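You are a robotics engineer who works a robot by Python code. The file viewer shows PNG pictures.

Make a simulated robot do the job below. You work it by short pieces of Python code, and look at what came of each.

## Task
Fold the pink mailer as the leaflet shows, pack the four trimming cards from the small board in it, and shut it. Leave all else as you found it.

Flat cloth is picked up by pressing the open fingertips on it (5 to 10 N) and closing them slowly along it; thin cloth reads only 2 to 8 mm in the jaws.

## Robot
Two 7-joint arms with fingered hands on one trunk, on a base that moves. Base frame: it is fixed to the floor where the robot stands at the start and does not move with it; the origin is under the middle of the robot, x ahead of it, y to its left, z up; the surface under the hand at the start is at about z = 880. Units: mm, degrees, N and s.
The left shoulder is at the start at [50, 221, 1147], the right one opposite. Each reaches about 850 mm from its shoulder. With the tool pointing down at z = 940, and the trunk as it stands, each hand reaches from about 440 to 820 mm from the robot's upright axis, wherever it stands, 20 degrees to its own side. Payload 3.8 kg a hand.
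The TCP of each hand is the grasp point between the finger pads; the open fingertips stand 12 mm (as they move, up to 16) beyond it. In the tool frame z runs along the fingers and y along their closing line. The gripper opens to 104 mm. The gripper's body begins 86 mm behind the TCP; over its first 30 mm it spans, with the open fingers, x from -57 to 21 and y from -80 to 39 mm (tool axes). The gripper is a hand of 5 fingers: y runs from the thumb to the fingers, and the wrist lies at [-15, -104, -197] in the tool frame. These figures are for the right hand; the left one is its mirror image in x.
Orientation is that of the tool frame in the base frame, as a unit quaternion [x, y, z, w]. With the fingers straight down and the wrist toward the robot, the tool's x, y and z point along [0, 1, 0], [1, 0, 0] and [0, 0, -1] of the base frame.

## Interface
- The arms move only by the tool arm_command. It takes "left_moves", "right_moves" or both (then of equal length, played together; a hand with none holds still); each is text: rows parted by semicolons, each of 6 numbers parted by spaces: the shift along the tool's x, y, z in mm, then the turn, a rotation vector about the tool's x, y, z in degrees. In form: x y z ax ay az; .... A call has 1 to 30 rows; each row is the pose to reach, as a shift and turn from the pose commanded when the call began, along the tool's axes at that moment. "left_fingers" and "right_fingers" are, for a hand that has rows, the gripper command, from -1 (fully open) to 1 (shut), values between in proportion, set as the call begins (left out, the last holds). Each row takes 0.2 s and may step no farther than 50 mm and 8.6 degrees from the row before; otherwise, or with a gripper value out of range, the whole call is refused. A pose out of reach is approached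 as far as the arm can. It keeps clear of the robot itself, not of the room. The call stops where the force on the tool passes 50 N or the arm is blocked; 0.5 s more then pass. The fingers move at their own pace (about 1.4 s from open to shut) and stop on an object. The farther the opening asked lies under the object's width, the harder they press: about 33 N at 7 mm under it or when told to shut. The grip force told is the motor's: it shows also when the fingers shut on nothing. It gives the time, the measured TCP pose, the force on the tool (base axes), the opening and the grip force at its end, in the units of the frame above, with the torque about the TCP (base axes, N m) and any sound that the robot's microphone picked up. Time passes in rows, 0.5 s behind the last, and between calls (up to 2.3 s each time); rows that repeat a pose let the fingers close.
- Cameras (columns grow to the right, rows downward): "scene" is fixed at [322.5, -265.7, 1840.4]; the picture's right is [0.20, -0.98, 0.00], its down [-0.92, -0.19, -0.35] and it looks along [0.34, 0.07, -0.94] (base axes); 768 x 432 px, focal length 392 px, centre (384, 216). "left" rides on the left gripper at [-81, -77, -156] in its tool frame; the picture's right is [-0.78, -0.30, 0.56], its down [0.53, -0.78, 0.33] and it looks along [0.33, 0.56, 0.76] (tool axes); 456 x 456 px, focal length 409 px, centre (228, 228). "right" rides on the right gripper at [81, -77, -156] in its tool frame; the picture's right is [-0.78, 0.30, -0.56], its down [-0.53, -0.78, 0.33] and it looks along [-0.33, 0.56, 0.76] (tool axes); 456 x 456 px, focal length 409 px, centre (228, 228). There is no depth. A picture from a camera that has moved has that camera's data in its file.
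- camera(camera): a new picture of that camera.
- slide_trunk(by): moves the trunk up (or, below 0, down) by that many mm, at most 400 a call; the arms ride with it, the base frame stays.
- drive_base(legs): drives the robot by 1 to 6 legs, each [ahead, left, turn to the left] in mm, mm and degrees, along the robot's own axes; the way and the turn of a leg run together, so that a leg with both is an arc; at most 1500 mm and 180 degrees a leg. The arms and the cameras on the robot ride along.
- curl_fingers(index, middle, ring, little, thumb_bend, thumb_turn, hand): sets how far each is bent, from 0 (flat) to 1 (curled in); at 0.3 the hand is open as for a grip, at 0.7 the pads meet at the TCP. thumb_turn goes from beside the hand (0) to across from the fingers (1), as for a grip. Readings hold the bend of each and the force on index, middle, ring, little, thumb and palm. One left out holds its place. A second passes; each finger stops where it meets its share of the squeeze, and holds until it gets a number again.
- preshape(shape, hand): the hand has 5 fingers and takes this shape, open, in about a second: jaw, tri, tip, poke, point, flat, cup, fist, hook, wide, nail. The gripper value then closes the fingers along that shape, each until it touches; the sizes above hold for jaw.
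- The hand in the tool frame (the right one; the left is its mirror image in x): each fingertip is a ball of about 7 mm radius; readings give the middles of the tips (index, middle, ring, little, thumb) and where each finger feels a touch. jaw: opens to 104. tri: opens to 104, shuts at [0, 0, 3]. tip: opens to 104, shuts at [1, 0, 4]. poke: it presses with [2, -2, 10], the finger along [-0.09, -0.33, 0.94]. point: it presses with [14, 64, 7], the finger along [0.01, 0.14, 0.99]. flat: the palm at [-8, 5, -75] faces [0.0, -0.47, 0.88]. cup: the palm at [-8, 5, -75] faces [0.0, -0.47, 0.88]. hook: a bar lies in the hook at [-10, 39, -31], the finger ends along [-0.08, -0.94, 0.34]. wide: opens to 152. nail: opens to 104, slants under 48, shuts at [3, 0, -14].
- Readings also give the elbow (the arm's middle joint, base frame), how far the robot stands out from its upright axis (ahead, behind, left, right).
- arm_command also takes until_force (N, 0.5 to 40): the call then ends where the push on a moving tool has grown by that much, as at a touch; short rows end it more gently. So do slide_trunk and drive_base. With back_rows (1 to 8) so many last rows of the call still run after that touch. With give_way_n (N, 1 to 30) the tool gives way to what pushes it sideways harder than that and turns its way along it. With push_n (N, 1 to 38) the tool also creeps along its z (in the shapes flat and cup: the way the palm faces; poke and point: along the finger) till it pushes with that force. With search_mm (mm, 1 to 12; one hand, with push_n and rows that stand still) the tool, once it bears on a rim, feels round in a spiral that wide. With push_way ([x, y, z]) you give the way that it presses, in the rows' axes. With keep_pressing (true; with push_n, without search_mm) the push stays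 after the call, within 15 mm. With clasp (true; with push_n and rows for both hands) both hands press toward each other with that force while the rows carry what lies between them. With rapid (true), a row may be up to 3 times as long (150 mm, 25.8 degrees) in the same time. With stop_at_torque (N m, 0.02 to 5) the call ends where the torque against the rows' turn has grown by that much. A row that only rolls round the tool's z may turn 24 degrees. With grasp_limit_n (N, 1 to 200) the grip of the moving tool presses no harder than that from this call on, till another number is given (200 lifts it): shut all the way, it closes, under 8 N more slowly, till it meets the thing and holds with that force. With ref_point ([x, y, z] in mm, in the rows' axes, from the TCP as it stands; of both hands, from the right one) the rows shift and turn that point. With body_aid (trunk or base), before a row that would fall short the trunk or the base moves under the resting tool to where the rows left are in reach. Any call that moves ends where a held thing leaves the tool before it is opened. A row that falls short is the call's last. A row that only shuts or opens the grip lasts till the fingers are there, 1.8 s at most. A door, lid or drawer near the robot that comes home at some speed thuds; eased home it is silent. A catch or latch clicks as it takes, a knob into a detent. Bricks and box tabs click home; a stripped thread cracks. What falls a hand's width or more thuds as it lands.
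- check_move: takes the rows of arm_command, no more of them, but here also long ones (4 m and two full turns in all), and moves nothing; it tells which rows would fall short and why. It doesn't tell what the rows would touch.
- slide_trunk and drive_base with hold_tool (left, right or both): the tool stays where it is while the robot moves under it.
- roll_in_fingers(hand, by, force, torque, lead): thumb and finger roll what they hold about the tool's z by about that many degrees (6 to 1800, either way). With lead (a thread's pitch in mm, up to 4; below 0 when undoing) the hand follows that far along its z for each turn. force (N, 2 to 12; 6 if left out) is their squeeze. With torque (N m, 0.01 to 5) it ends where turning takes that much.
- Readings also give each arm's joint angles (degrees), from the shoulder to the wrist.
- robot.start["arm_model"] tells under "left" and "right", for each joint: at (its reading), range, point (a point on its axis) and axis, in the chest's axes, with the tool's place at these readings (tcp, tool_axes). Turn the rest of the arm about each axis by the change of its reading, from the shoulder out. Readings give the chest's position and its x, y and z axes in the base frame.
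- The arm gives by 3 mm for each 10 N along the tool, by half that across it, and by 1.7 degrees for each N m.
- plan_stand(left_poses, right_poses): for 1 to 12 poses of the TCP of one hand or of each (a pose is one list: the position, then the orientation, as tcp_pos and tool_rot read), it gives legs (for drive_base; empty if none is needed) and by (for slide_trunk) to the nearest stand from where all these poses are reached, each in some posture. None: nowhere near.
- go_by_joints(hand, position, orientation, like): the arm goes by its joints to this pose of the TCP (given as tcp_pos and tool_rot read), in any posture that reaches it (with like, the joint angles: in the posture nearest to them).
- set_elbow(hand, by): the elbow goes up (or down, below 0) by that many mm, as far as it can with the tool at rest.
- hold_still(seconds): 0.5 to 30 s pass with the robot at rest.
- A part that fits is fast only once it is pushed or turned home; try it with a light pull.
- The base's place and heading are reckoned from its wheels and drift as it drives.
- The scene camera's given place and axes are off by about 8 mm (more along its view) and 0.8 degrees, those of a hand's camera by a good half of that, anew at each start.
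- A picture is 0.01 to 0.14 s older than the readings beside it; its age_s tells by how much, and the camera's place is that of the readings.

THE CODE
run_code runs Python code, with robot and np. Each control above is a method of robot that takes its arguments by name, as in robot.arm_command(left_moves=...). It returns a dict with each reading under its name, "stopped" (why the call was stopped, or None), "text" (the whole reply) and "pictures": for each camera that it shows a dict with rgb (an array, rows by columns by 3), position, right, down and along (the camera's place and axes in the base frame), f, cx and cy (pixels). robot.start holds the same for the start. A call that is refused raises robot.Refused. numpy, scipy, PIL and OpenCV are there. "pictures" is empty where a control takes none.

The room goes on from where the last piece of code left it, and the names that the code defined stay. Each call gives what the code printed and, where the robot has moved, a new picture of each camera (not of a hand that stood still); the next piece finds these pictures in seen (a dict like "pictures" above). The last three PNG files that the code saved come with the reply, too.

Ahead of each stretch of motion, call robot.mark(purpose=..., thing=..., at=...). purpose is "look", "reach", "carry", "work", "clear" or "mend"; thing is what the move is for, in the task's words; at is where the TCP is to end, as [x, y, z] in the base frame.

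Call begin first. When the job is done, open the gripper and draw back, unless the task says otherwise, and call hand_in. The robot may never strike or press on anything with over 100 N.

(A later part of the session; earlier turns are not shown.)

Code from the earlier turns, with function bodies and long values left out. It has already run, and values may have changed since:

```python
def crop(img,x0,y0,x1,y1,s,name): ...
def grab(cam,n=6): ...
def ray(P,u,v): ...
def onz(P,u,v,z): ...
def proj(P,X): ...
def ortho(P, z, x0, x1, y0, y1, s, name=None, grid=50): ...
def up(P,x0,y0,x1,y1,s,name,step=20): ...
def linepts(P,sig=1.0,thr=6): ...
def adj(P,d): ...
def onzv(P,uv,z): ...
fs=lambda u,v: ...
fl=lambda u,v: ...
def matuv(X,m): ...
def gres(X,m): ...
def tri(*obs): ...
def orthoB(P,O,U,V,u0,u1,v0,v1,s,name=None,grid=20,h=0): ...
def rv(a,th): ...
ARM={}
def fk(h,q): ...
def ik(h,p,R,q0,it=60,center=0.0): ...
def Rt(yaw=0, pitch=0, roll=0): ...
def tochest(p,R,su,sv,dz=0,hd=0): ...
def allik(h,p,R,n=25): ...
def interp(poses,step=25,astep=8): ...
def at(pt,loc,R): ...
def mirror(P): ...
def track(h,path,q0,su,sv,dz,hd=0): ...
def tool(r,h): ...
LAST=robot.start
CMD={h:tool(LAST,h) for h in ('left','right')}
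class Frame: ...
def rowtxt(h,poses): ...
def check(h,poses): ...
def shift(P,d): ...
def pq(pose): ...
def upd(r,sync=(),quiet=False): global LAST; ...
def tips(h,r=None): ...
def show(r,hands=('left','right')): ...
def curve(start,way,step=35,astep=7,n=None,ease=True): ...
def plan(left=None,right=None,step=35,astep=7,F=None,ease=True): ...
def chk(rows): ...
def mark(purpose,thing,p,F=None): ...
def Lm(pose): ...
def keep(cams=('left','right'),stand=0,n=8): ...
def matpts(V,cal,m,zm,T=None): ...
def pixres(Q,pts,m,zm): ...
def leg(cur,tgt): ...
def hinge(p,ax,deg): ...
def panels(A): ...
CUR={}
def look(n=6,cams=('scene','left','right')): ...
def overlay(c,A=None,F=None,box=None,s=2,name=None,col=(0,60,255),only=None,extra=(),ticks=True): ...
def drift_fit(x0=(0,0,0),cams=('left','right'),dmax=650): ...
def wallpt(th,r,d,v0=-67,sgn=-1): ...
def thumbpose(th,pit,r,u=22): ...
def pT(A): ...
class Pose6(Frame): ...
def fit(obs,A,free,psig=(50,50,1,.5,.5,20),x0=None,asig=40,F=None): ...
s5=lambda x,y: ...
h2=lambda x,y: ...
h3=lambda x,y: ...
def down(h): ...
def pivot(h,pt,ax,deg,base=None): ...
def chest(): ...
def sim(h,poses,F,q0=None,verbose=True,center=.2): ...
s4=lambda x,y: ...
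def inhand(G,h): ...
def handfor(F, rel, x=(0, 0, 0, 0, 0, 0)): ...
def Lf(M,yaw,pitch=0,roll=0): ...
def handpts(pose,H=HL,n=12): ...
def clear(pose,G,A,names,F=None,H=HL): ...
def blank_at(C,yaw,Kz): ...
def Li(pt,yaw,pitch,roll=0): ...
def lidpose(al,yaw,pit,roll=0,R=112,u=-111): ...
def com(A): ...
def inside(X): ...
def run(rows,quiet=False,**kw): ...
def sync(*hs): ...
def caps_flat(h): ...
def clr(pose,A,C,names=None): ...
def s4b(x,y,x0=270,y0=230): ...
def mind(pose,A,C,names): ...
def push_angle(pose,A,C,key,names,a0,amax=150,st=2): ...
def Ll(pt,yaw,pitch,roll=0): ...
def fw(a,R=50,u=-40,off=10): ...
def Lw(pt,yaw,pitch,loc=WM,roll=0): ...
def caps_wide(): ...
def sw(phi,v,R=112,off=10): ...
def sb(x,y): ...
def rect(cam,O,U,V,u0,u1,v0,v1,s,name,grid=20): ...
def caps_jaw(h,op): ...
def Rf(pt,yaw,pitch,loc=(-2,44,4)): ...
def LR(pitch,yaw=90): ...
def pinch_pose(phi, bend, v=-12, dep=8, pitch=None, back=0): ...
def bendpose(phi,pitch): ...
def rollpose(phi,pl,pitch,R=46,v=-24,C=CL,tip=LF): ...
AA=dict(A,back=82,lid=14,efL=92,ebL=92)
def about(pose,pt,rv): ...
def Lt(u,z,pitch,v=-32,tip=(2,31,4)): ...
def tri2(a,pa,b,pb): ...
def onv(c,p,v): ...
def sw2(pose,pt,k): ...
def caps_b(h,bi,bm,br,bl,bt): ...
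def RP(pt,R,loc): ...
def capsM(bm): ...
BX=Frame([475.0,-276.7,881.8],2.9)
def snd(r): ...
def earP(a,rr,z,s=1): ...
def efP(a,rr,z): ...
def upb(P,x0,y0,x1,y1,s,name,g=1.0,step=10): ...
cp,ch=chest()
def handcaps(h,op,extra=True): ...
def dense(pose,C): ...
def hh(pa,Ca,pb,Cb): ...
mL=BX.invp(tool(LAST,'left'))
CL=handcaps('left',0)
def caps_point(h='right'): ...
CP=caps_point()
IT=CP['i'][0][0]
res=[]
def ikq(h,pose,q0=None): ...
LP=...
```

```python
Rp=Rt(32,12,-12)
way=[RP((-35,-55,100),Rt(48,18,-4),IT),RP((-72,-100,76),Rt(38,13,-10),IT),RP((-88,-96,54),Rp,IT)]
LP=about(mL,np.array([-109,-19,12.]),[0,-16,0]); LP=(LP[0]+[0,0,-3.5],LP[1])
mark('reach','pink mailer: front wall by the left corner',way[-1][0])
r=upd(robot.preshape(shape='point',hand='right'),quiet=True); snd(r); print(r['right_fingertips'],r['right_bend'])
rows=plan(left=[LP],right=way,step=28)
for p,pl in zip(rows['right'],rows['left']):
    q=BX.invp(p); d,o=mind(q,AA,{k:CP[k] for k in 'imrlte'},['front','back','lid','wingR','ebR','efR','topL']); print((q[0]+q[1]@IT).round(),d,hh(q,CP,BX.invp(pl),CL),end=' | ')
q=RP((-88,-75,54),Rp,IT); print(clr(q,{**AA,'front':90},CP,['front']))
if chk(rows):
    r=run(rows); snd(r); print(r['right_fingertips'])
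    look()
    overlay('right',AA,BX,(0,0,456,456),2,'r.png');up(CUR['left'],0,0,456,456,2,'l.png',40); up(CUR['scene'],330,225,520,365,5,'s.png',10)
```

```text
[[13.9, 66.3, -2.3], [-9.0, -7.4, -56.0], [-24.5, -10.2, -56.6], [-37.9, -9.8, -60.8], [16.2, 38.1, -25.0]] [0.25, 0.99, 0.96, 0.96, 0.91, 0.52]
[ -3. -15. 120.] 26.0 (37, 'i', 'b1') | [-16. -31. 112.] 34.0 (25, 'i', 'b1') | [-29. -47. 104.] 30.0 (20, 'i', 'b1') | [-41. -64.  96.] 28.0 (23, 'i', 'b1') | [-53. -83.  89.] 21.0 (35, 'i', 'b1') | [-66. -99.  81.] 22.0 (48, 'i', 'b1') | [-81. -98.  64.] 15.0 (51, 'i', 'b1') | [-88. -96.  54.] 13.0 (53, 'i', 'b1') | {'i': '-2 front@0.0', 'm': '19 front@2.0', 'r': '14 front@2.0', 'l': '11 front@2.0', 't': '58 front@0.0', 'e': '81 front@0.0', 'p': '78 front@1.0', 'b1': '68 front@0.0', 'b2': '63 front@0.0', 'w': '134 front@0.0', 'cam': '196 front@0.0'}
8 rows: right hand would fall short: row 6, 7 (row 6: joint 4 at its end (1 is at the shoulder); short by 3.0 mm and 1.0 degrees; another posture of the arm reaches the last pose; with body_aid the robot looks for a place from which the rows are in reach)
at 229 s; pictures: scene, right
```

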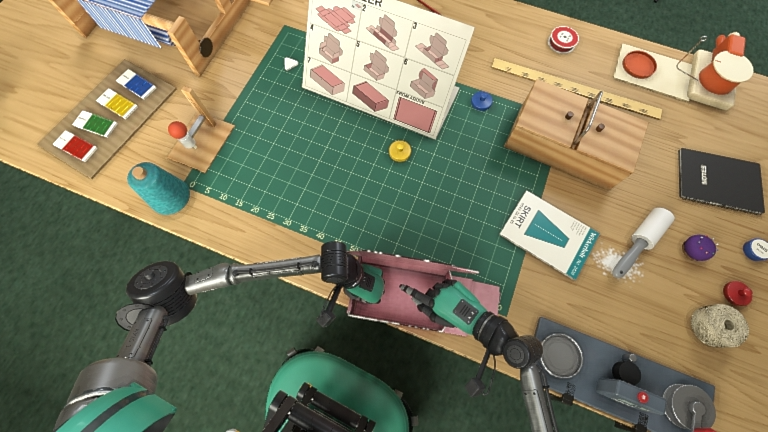

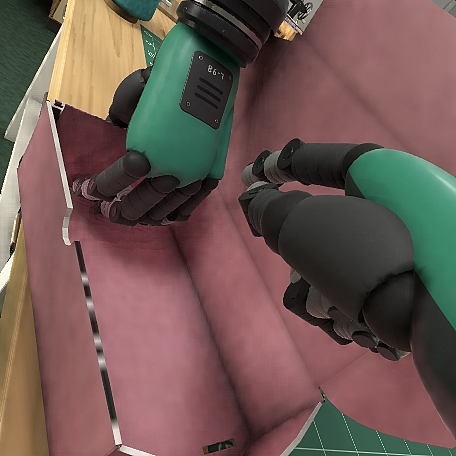

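```python
def caps_point(h='right'):
    C=handcaps(h,0); s=-1 if h=='left' else 1
    E={'i':([(14,65,-1),(13,62,-19),(11,52,-39),(8,28,-68)],[7,8,9,10])}
    for k,x in (('m',-10),('r',-26),('l',-41)): E[k]=([(x,-8,-56),(x,-8,-38),(x,18,-23),(x,29,-68)],[7,8,10,10])
    E['t']=([(16,38,-25),(19,17,-26),(20,-18,-42)],[7,8.5,11]); E['e']=([(17,-20,-55),(8,-26,-88)],[16,15])
    for k,(p,r) in E.items(): C[k]=(np.array(p,float)*[s,1,1],r)
    return C
CP=caps_point(); IT=CP['i'][0][0]
Rp=Rt(42,12,-5)
way=[RP((-40,-58,96),Rt(52,18,0),IT),RP((-74,-92,76),Rt(45,14,-3),IT),RP((-88,-92,54),Rp,IT)]
rows=plan(left=[LP],right=way,step=26)
for p,pl in zip(rows['right'],rows['left']):
    q=BX.invp(p); d,o=mind(q,AA,{k:CP[k] for k in 'imrlte'},['front','back','lid','wingR','ebR','efR','topL']); print((q[0]+q[1]@IT).round(),d,hh(q,CP,BX.invp(pl),CL),end=' | ')
q=RP((-88,-75,54),Rp,IT); print(clr(q,{**AA,'front':90},CP,['front'])); q=RP((-103.5,-56,74),Rp,IT); print(hh(q,CP,LP,CL),clr(q,AA,CP,['front']))
mark('reach','pink mailer: front wall by the left corner',way[-1][0])
if chk(rows):
    r=run(rows); snd(r); print(r['right_fingertips'])
    look()
    overlay('right',AA,BX,(0,0,456,456),2,'r.png');up(CUR['left'],0,0,456,456,2,'l.png',40); up(CUR['scene'],330,225,520,365,5,'s.png',10)
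```

```text
[ -4. -14. 121.] 27.0 (36, 'i', 'b1') | [-16. -29. 112.] 46.0 (25, 'i', 'b1') | [-28. -45. 104.] 39.0 (19, 'i', 'b1') | [-41. -60.  95.] 28.0 (20, 'i', 'b1') | [-54. -75.  89.] 19.0 (27, 'i', 'b1') | [-67. -89.  81.] 16.0 (39, 'i', 'b1') | [-82. -93.  65.] 9.0 (46, 'i', 'b1') | [-88. -92.  54.] 9.0 (48, 'i', 'b1') | {'i': '-2 front@0.0', 'm': '19 front@2.0', 'r': '9 front@2.0', 'l': '1 front@2.0', 't': '25 front@0.0', 'e': '68 front@0.0', 'p': '63 front@1.0', 'b1': '61 front@0.0', 'b2': '50 front@0.0', 'w': '115 front@0.0', 'cam': '190 front@0.0'}
(14, 'i', 'p') {'i': '14 front@0.0', 'm': '16 front@2.0', 'r': '17 front@2.0', 'l': '21 front@2.0', 't': '23 front@0.1', 'e': '56 front@0.0', 'p': '77 front@0.9', 'b1': '68 front@0.0', 'b2': '68 front@0.0', 'w': '119 front@0.0', 'cam': '180 front@0.0'}
8 rows: every row is in reach
t 231.6 stopped: None | chest z 1253.6 | robot [44.3, -128.6, -14.6]
   left_touch [[-4.3, -0.3, 1.6], [9.3, -2.5, -0.1], [28.0, -3.7, -5.7], None, [-0.2, -11.1, 3.5]]
  left tcp(box) [-100.5  -21.3   12.4] err [ 1.5 -1.7  2.3] 0.2 F(box) [ 0.2 -0.4  5.2] T [-0.01  0.1  -0.05] open 6.1 ff [2.9, 0.6, 4.1, 0.0, 8.3, 0.1]
     q [41, 43, -56, 109, 70, -64, -27] tips [[-96, -27, 12], [-96, -12, 14], [-98, 6, 20], [-76, 20, 24], [-115, -20, 8]]
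  right tcp(box) [ -34.6 -129.5   40.1] err [ 0.4  0.4 -0.6] 0.2 F(box) [ 1.3  0.2 -1.2] T [-0.01  0.    0.  ] open 96.2 ff [0.0, 0.0, 0.1, 0.0, 0.0, 0.0]
     q [23, 58, -56, 138, 34, -46, 12] tips [[-86, -93, 52], [-18, -140, 95], [-6, -133, 100], [5, -126, 107], [-67, -124, 72]]
[[13.9, 62.6, -0.1], [-10.2, -7.3, -57.1], [-24.4, -9.1, -61.5], [-37.6, -10.0, -67.0], [17.9, 31.2, -27.9]]
at 232 s; pictures: scene, right, left, r.png, l.png, s.png
```

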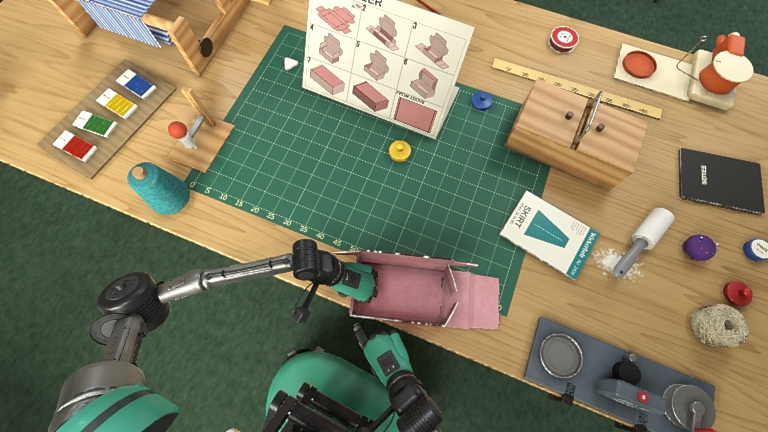

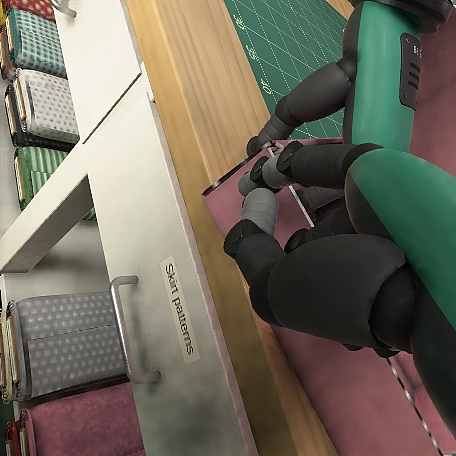

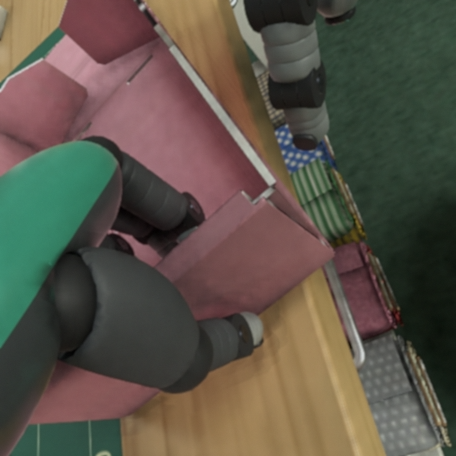

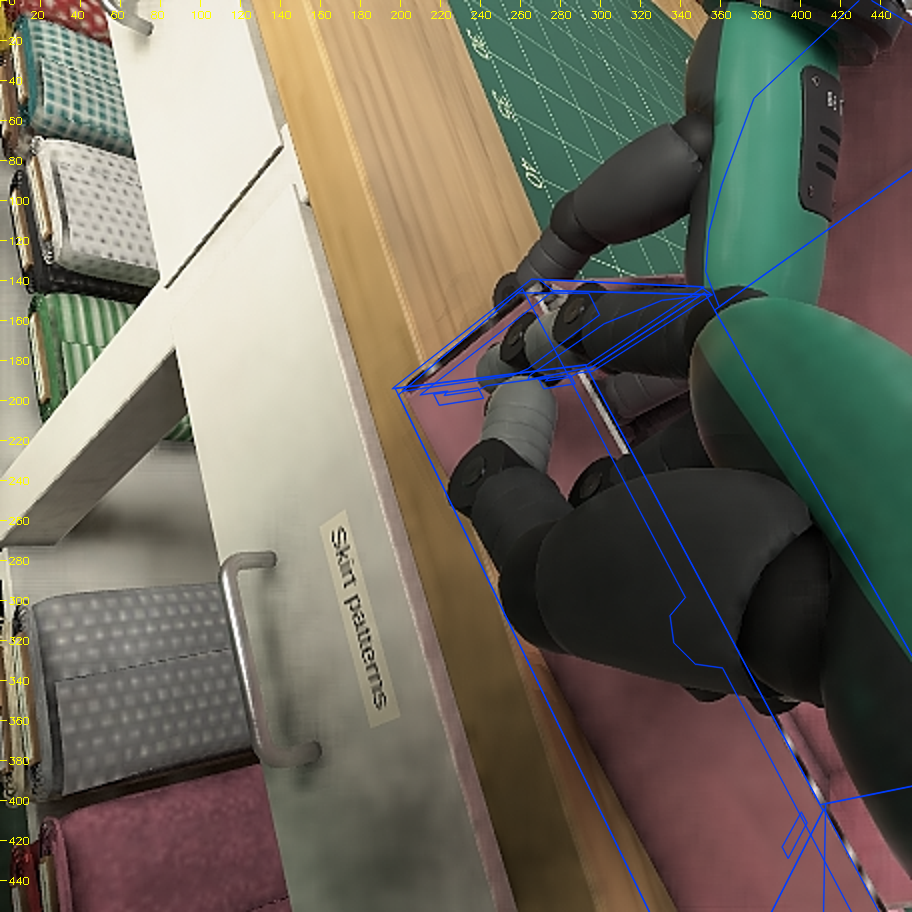

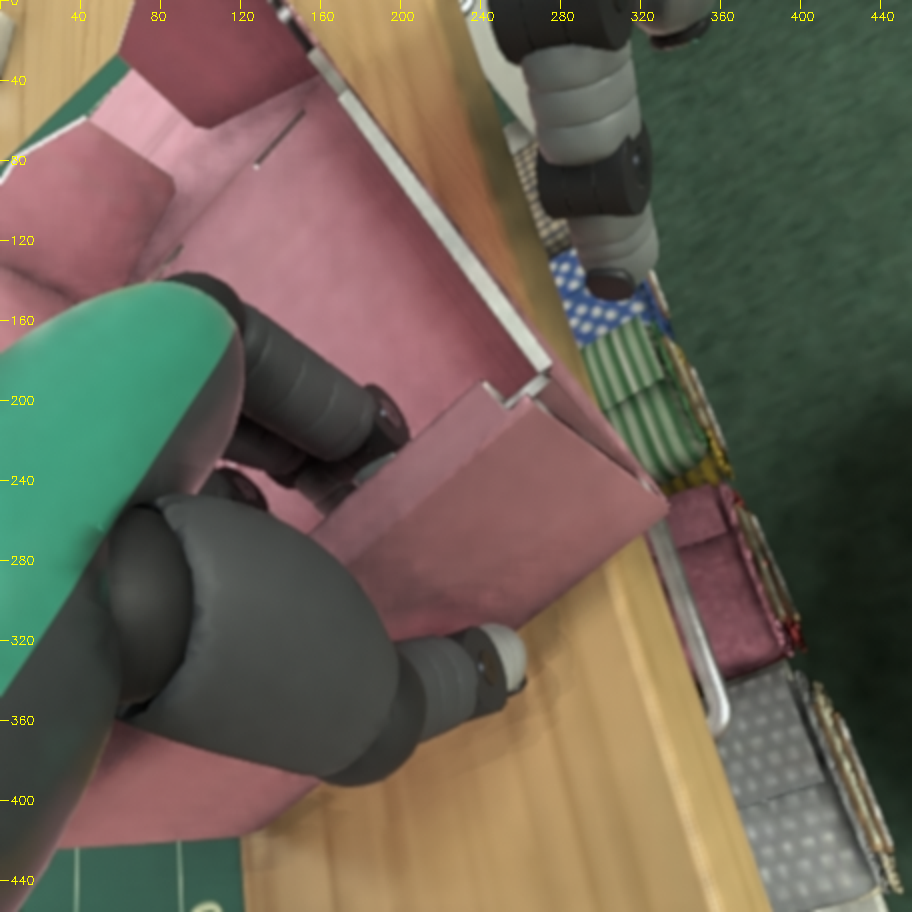

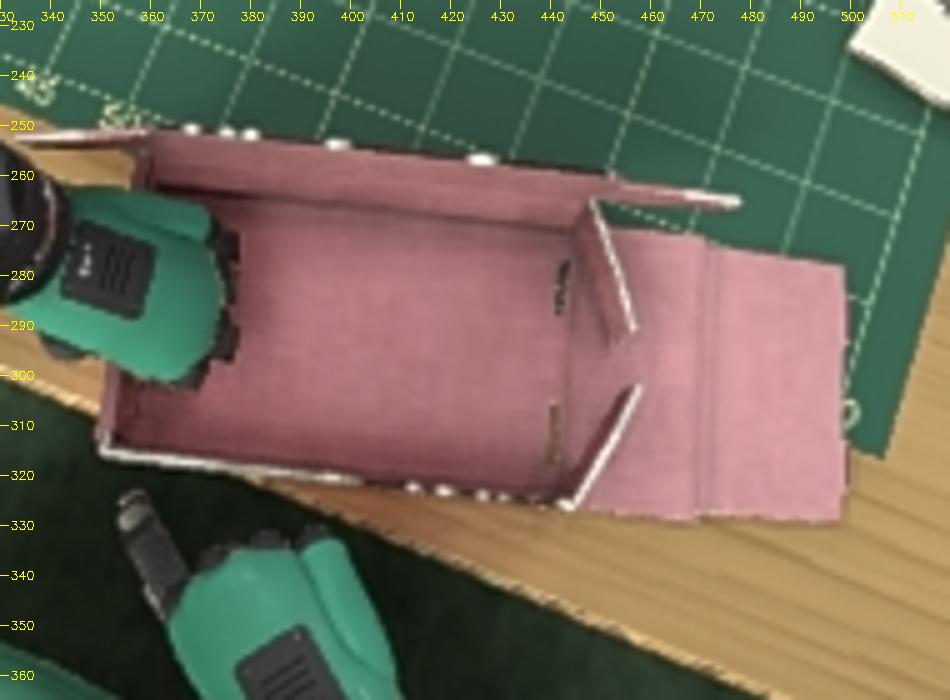

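```python
look(10)
up(CUR['left'],230,170,350,280,8,'l.png',10)
obs=[('left',(271,186),'front',(-105.5,-130,1.2)),('left',(276,183.5),'front',(-105.5,-130,-1.2)),('left',(334,256),'sideL',(-108,-68.5,-1.2)),('left',(262,200),'sideL',(-172,-68.5,-1.2)),('left',(122,417),'sideL',(-108,68.5,-1.2)),
('left',(170,48),'front',(-10,-130,1.2)),('left',(128,84),'floor',(102,-22)),('left',(152,55),'floor',(102,-49)),('left',(90,123),'floor',(102,22))]
G,B=fit(obs,AA,['front','sideL'],psig=(50,50,1,.3,.3,20)); print(G.O,G.ang)
obs=[('scene',(499,278.3),'innR',(240,62)),('scene',(498,329.3),'innR',(240,-62)),('scene',(350,315),'front',(-105.5,-130)),('scene',(443.5,326.3),'front',(105.5,-130)),('scene',(448.7,265.5),'back',(105.5,128)),('scene',(456.5,290.7),'ebR',(168,112)),('scene',(457.5,302.3),'efR',(168,-112)),('scene',(442.7,277),'floor',(102,49)),('scene',(440.7,317.7),'floor',(102,-49)),('scene',(477.5,265.3),'wingR',(151.5,236)),('scene',(426,257),'tuck',(-70,318),(70,318))]
G2,B2=fit(obs,AA,['front','back','lid','ebR','efR'],psig=(50,50,.3,.2,.2,20)); print(G2.O,G2.ang)
print(proj(CUR['left'],tips('right')[0]))
```

```text
pose [-0.4  6.4  1.5  0.4 -0.1  2.9] {'front': '83.5±0.4', 'sideL': '91.1±0.5'} res [-0.5  1.2  0.5 -0.6 -0.3 -0.5 -0.4  0.3  1.  -0.2 -0.2 -0.7  0.  -0.8  0.4  1.3  0.5  0.5]
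[ 481.36 -275.99  883.33] 5.791304771129693
pose [-2.7  3.9 -0.   0.  -0.2  2.9] {'front': '84.0±0.9', 'back': '90.1±1.2', 'lid': '11.3±1.6', 'ebR': '66.1±1.1', 'efR': '63.6±0.9'} res [-0.6 -0.8  0.2  1.7 -0.3  0.4  3.  -0.1 -1.2 -3.   0.3  1.   0.2 -0.4 -0.7 -0.4 -2.  -0.4  1.4  2.5  0.8]
[ 478.72 -273.78  881.76] 5.84947537354434
[313.32 130.51]
at 232 s; pictures: l.png
```

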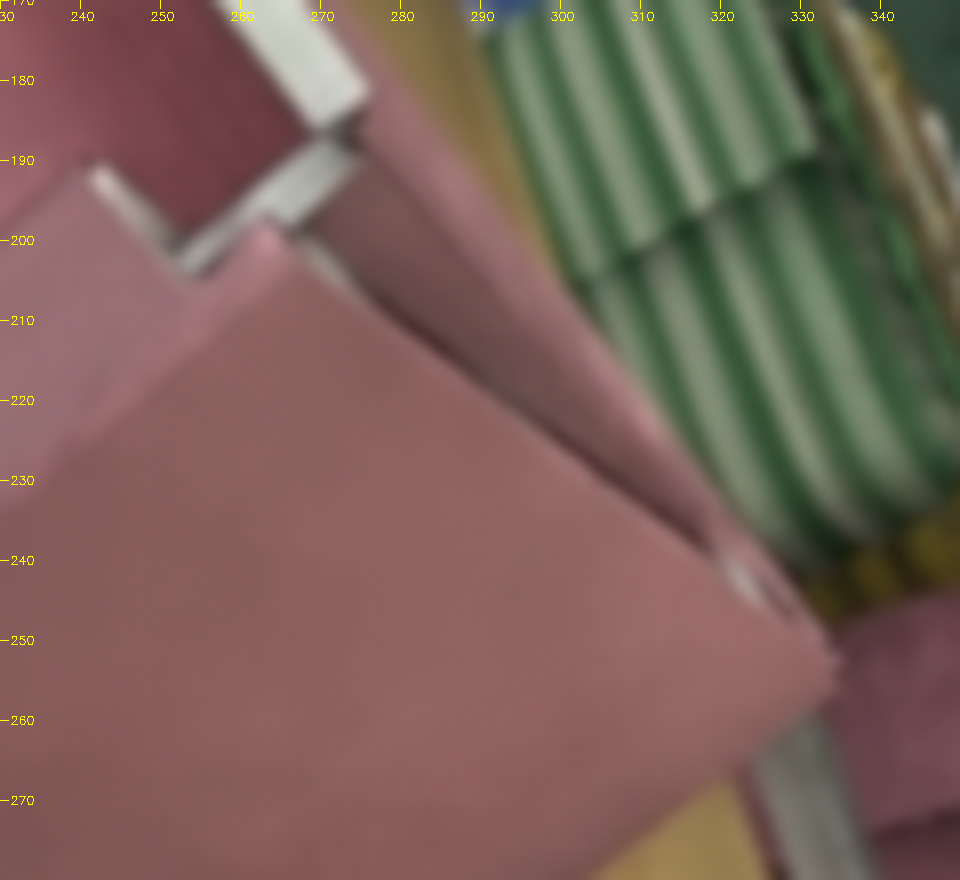

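```python
BX=Frame([481.0,-275.6,881.8],5.8); AA.update(lid=12)
IT=np.array([13.9,62.6,-0.1]); c=BX.invp(CMD['right']); print(BX.inv(tips('right')[0]))
Rp=Rt(38,12,-6)
way=[RP((-91,-75.5,53),Rp,IT)]
rows=plan(right=way,step=4,ease=False); rows['right']+=[rows['right'][-1]]
mark('work','pink mailer: push the front wall square',way[-1][0])
r=run(rows); snd(r)
look()
up(CUR['right'],0,0,456,456,2,'r.png',40);up(CUR['left'],0,0,456,456,2,'l.png',40); up(CUR['left'],220,140,340,260,8,'l2.png',10)
```

```text
[-90.11 -94.62  51.8 ]
t 233.4 stopped: None | chest z 1253.2 | robot [44.3, -128.6, -14.6]
   left_touch [[-6.5, -1.1, 2.4], [9.9, -2.3, 1.2], [25.7, -6.6, -7.1], None, [0.0, -10.5, 4.0]]
   right_touch [[11.8, 65.6, 6.8], None, None, None, None]
  left tcp(box) [-100.5  -19.3   11.4] err [1.9 1.2 1.3] 0.5 F(box) [1.1 3.4 6.1] T [-0.01  0.1   0.  ] open 5.7 ff [8.3, 1.1, 2.2, 0.1, 10.5, 0.0]
     q [41, 43, -56, 109, 70, -64, -27] tips [[-98, -26, 9], [-96, -10, 12], [-98, 8, 18], [-74, 21, 23], [-117, -19, 8]]
  right tcp(box) [ -43.3 -116.4   40.3] err [-1.1 -1.  -1. ] 0.4 F(box) [-0.1 -5.1  0.2] T [0.06 0.04 0.29] open 96.2 ff [5.6, 0.0, 0.0, 0.1, 0.0, 0.0]
     q [25, 54, -56, 136, 32, -49, 12] tips [[-91, -80, 49], [-28, -129, 95], [-16, -123, 101], [-5, -117, 107], [-75, -110, 72]]
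at 233 s; pictures: scene, right, r.png, l.png, l2.png
```

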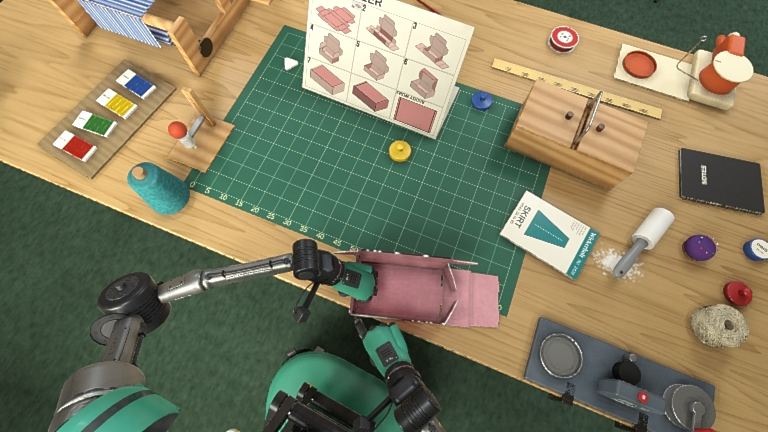

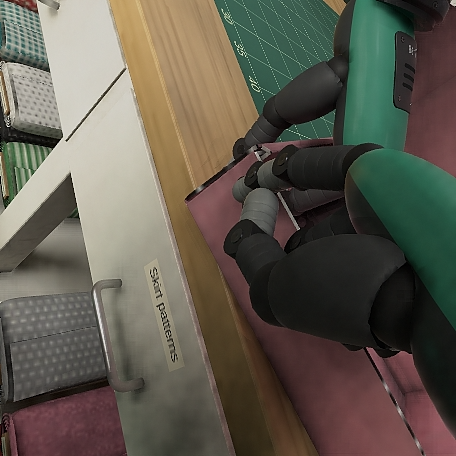

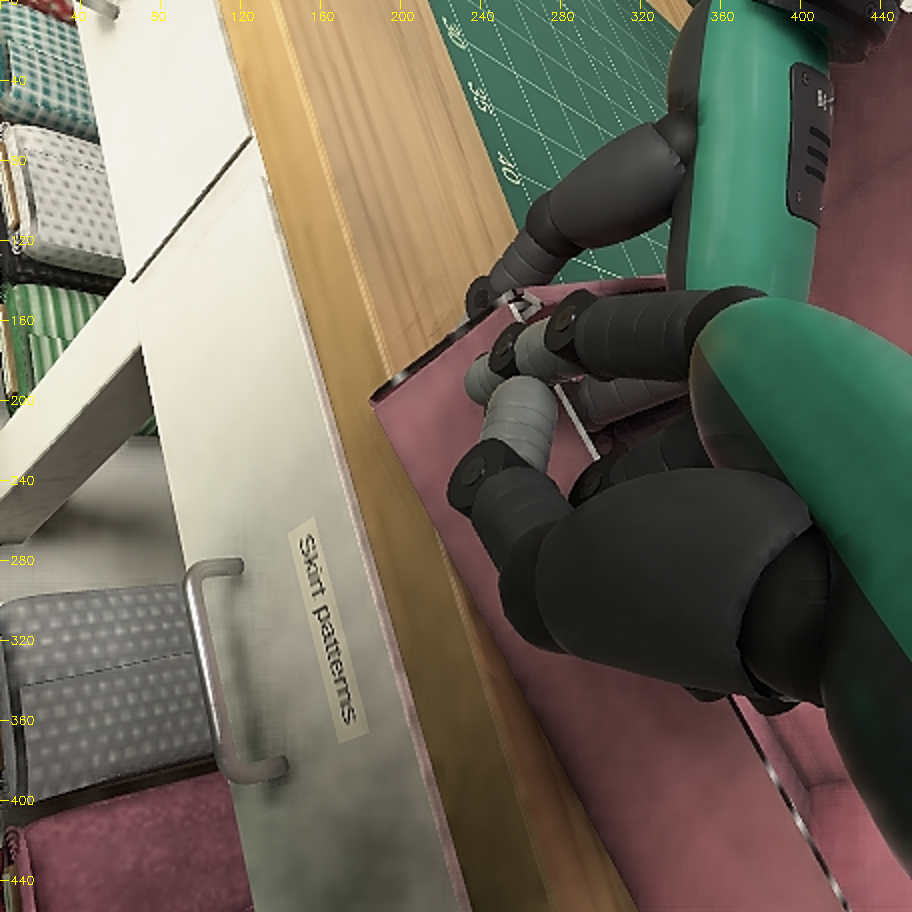

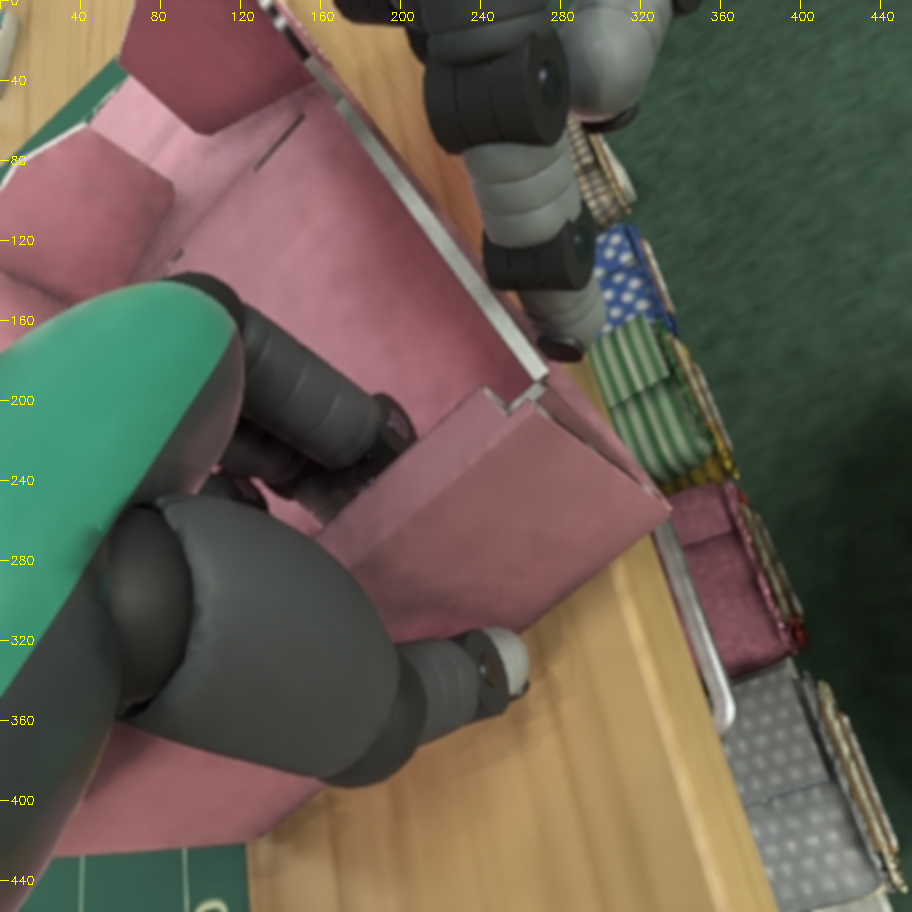

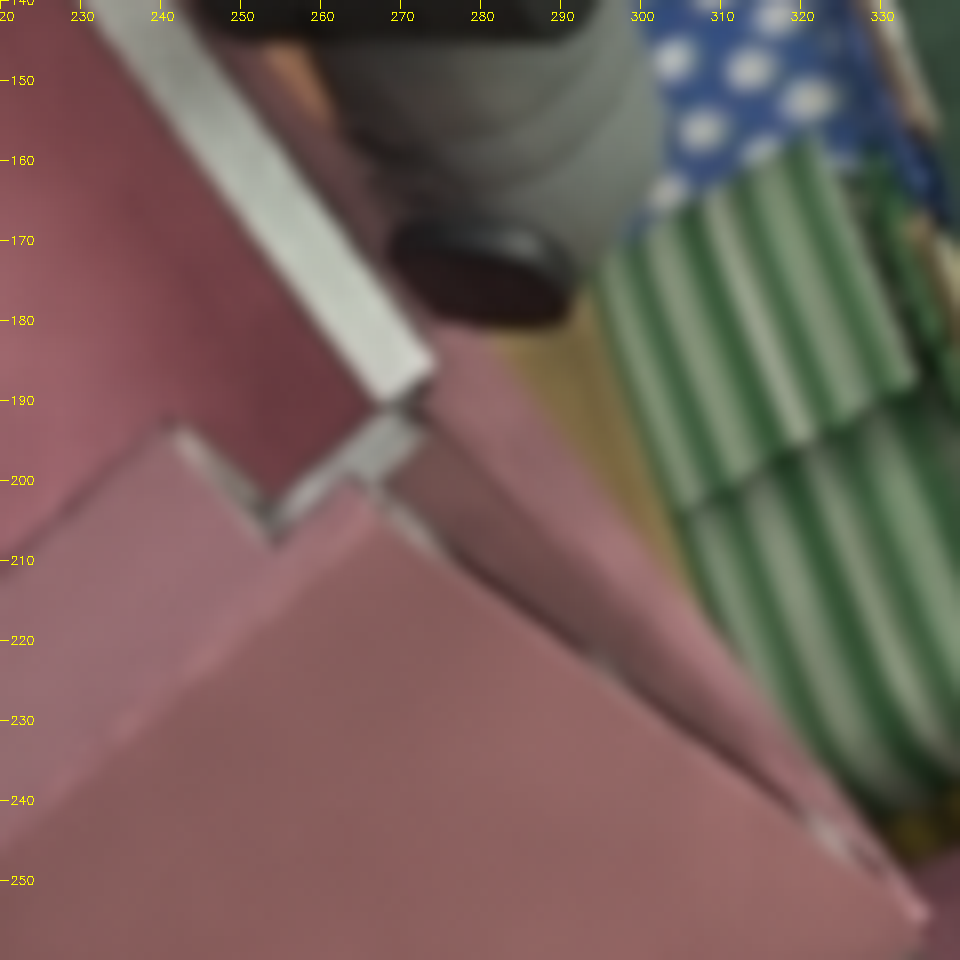

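```python
way=[RP((-91,-69.5,55),Rp,IT)]
rows=plan(right=way,step=2,ease=False); rows['right']+=[rows['right'][-1]]
mark('work','pink mailer: push the front wall square',way[-1][0])
r=run(rows); snd(r)
look()
up(CUR['right'],180,110,330,230,6,'r.png',10);up(CUR['left'],0,0,456,456,2,'l.png',40); up(CUR['left'],220,140,340,260,8,'l2.png',10)
```

```text
t 235.0 stopped: None | chest z 1253.2 | robot [44.3, -128.6, -14.6]
   left_touch [[-6.8, -1.1, 1.3], [9.3, -4.6, -0.6], [26.4, -5.5, -7.0], None, [1.3, -10.5, 3.9]]
   right_touch [[10.0, 67.3, 5.6], None, None, None, None]
  left tcp(box) [-101.8  -17.5   12.9] err [0.6 3.1 2.8] 0.7 F(box) [-0.7  5.   5.8] T [-0.01  0.07  0.01] open 5.8 ff [8.3, 0.8, 1.8, 0.0, 10.6, 0.1]
     q [41, 43, -56, 108, 70, -64, -27] tips [[-99, -24, 10], [-99, -8, 14], [-100, 9, 20], [-76, 23, 25], [-119, -15, 9]]
  right tcp(box) [ -43.9 -111.5   40. ] err [-1.7 -2.1 -3.3] 0.7 F(box) [ 0.1 -6.7 -1.6] T [-0.03 -0.11  0.33] open 96.2 ff [6.7, 0.1, 0.0, 0.0, 0.1, 0.1]
     q [26, 53, -56, 135, 34, -50, 11] tips [[-92, -73, 51], [-29, -123, 95], [-16, -117, 101], [-5, -111, 107], [-76, -104, 72]]
at 235 s; pictures: scene, right, r.png, l.png, l2.png
```

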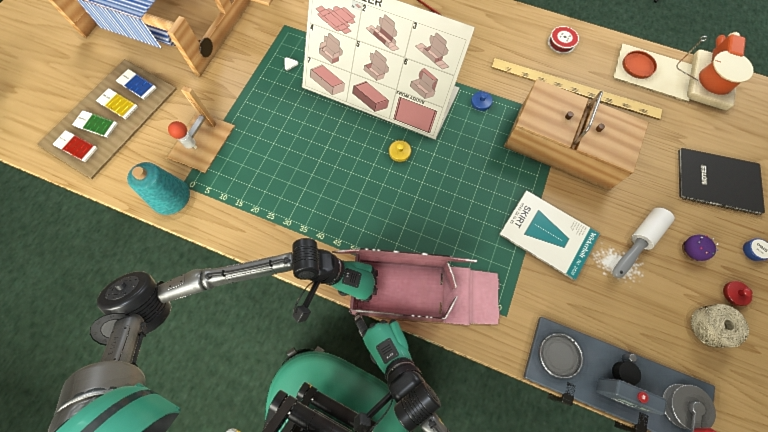

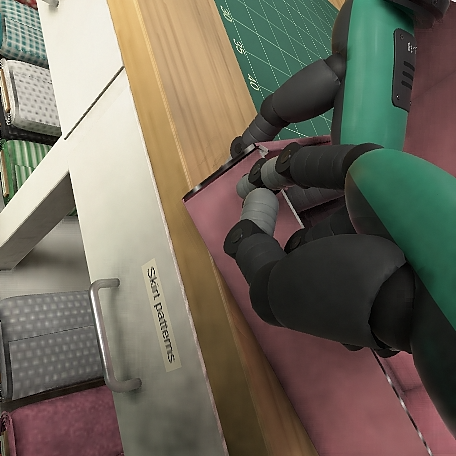

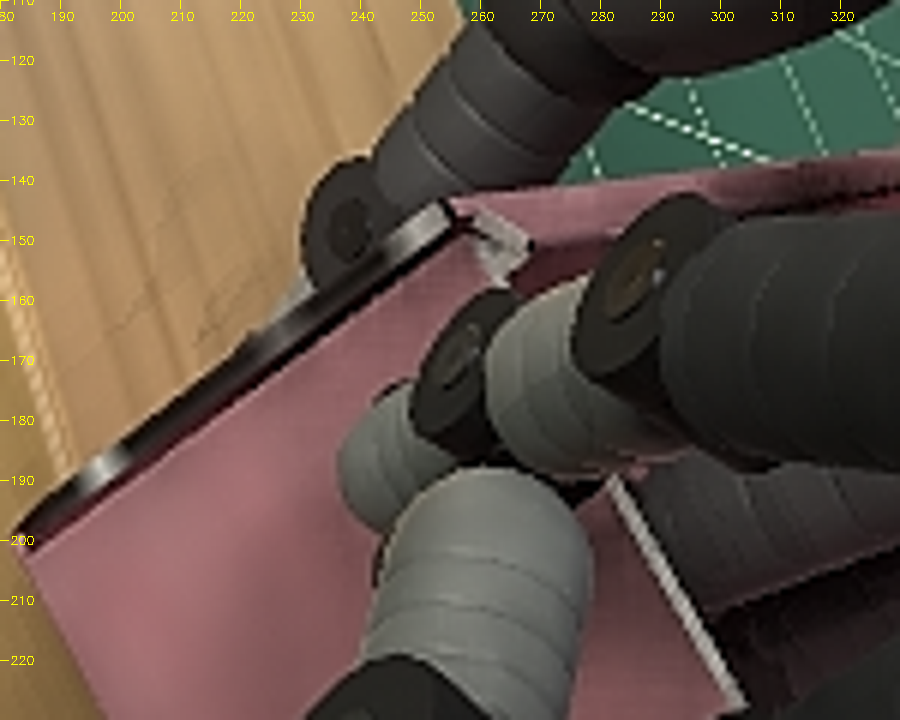

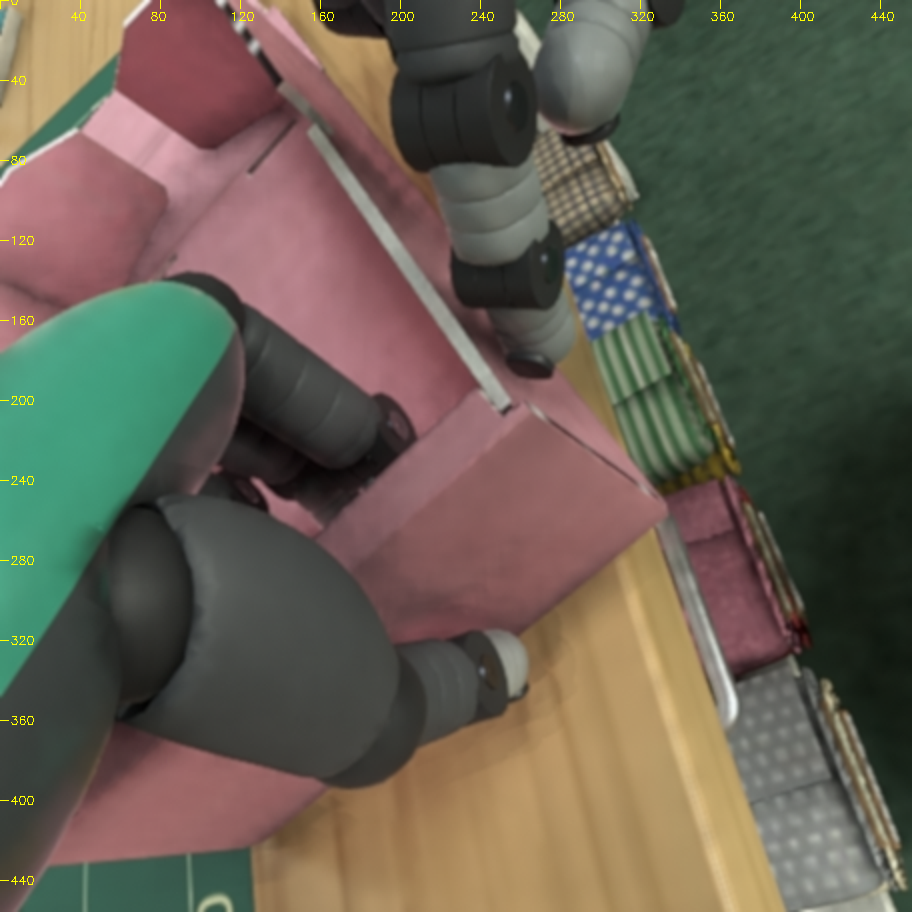

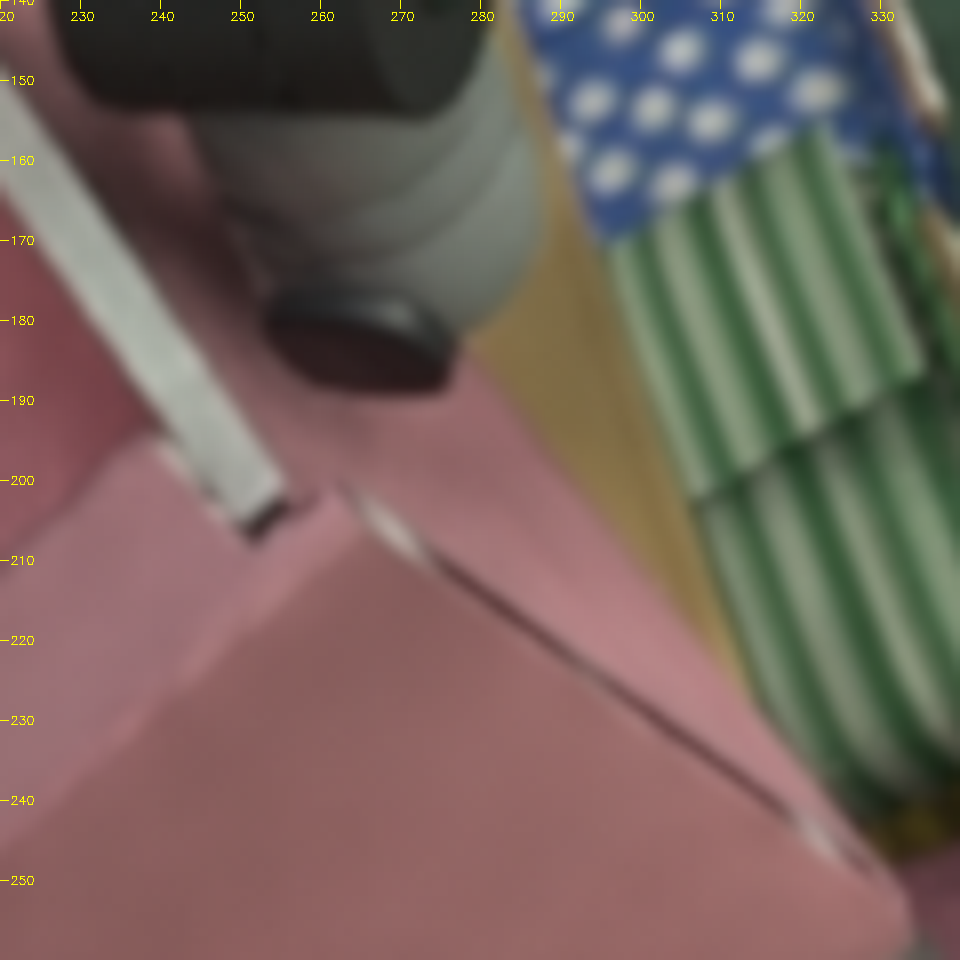

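```python
way=[RP((-92,-79,58),Rp,IT),RP((-95,-79,76),Rp,IT),RP((-100,-66,82),Rp,IT),RP((-103,-54,80),Rp,IT)]
rows=plan(right=way,step=14)
mark('reach','pink mailer: left top fold',way[-1][0])
r=run(rows); snd(r)
look()
up(CUR['right'],180,110,330,230,6,'r.png',10);up(CUR['left'],0,0,456,456,2,'l.png',40); up(CUR['left'],170,140,290,260,8,'l2.png',10)
print(proj(CUR['left'],tips('right')[0]),proj(CUR['right'],tips('right')[0]))
```

```text
t 237.1 stopped: None | chest z 1252.3 | robot [44.3, -128.6, -14.6]
   left_touch [[-4.8, -0.8, 1.6], [11.4, -4.2, 1.9], [25.1, -6.5, -6.9], None, [0.2, -10.5, 3.2]]
  left tcp(box) [-101.7  -20.6   11.1] err [ 0.7 -0.1  1. ] 0.4 F(box) [1.4 0.7 6. ] T [-0.01  0.06 -0.04] open 5.7 ff [6.8, 1.6, 2.2, 0.0, 9.9, 0.0]
     q [41, 43, -56, 109, 70, -64, -27] tips [[-99, -25, 9], [-98, -10, 9], [-99, 6, 18], [-76, 20, 23], [-119, -18, 7]]
  right tcp(box) [-53.4 -94.   67.8] err [ 0.9 -0.  -0.5] 0.3 F(box) [ 1.3  0.2 -0.3] T [ 0.01 -0.    0.01] open 0.0 ff [0.1, 0.1, 0.1, 0.0, 0.0, 0.0]
     q [31, 49, -56, 135, 35, -55, 13] tips [[-102, -54, 80], [-39, -106, 123], [-26, -100, 128], [-15, -94, 135], [-85, -87, 99]]
[191.69 201.88] [244.41 186.31]
at 237 s; pictures: scene, right, r.png, l.png, l2.png
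```

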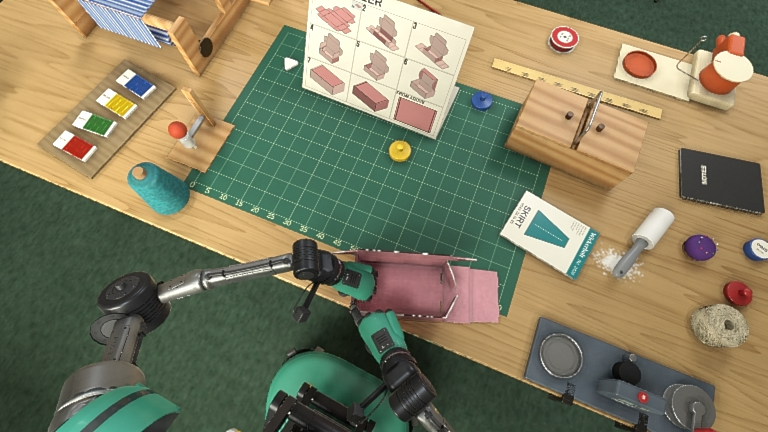

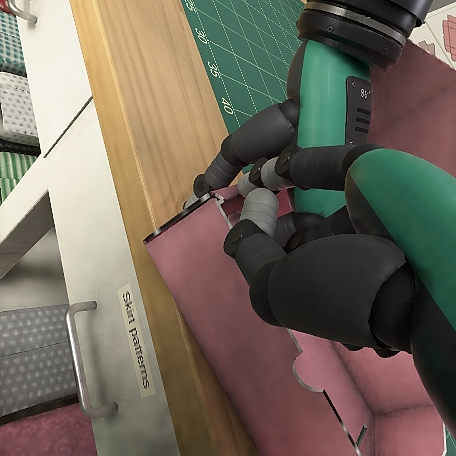

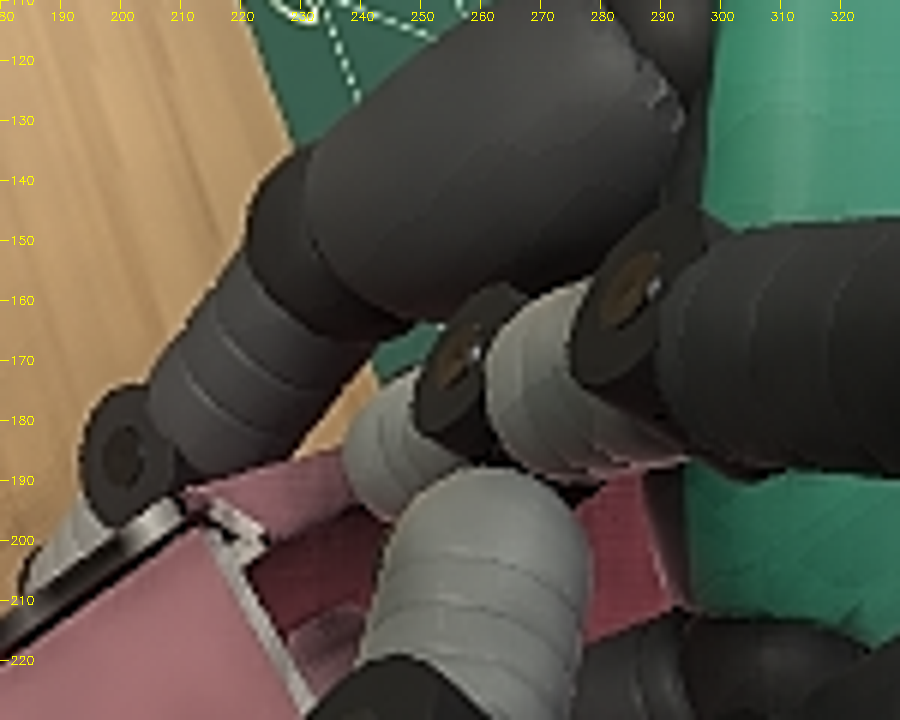

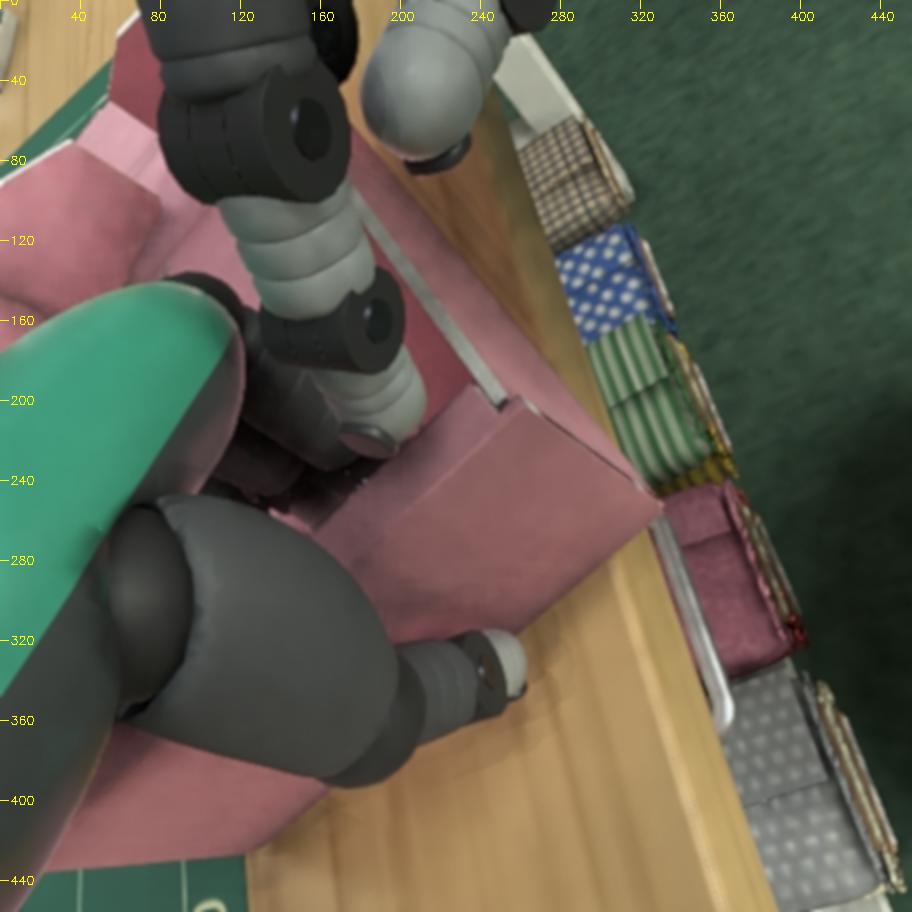

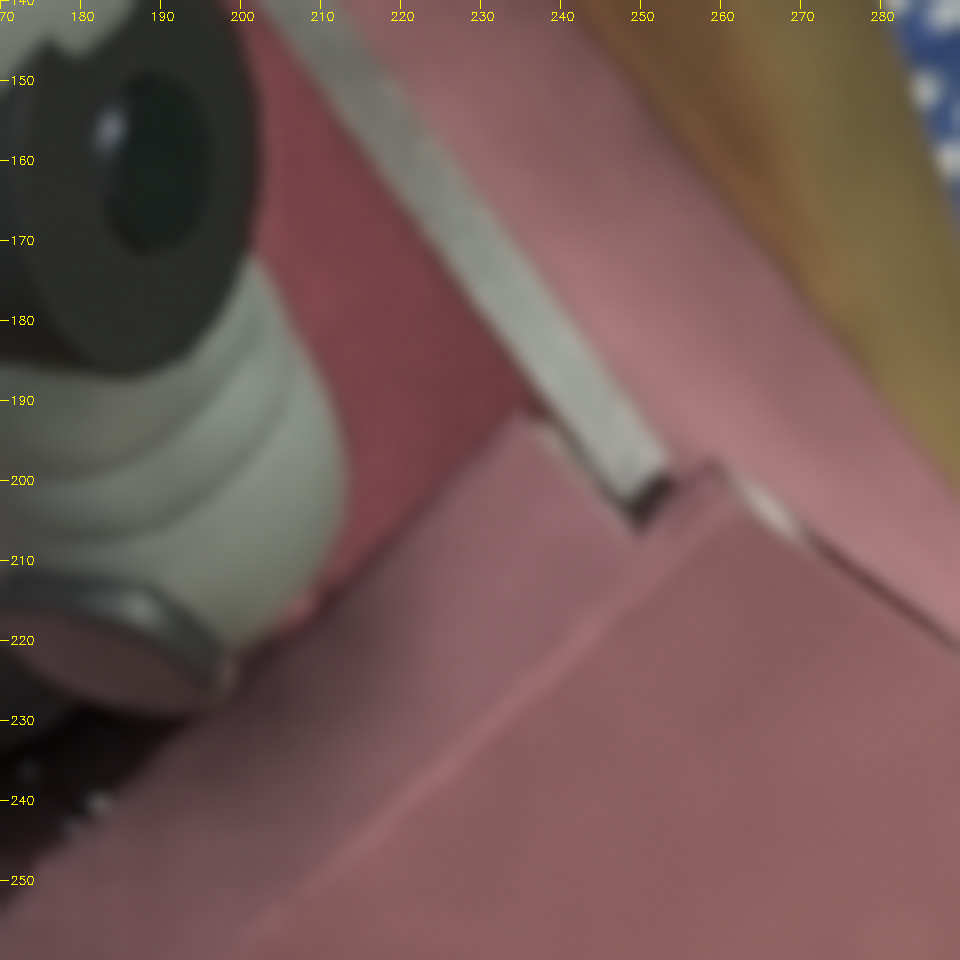

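```python
print('ridge corner',tri2('left',(236,191.5),'right',(224,200)))
print('outer corner',tri2('left',(261,199),'right',(209,192.5)))
print('tip',tri2('left',(190,201),'right',(248,185)), BX.inv(tips('right')[0]))
```

```text
ridge corner (array([-101.3,  -63.7,   70. ]), np.float64(2.2))
outer corner (array([-108.1,  -68.5,   67.3]), np.float64(1.9))
tip (array([-102.3,  -53.6,   81.6]), np.float64(1.3)) [-102.35  -53.81   80.04]
at 237 s; pictures: none, as the robot has not moved
```

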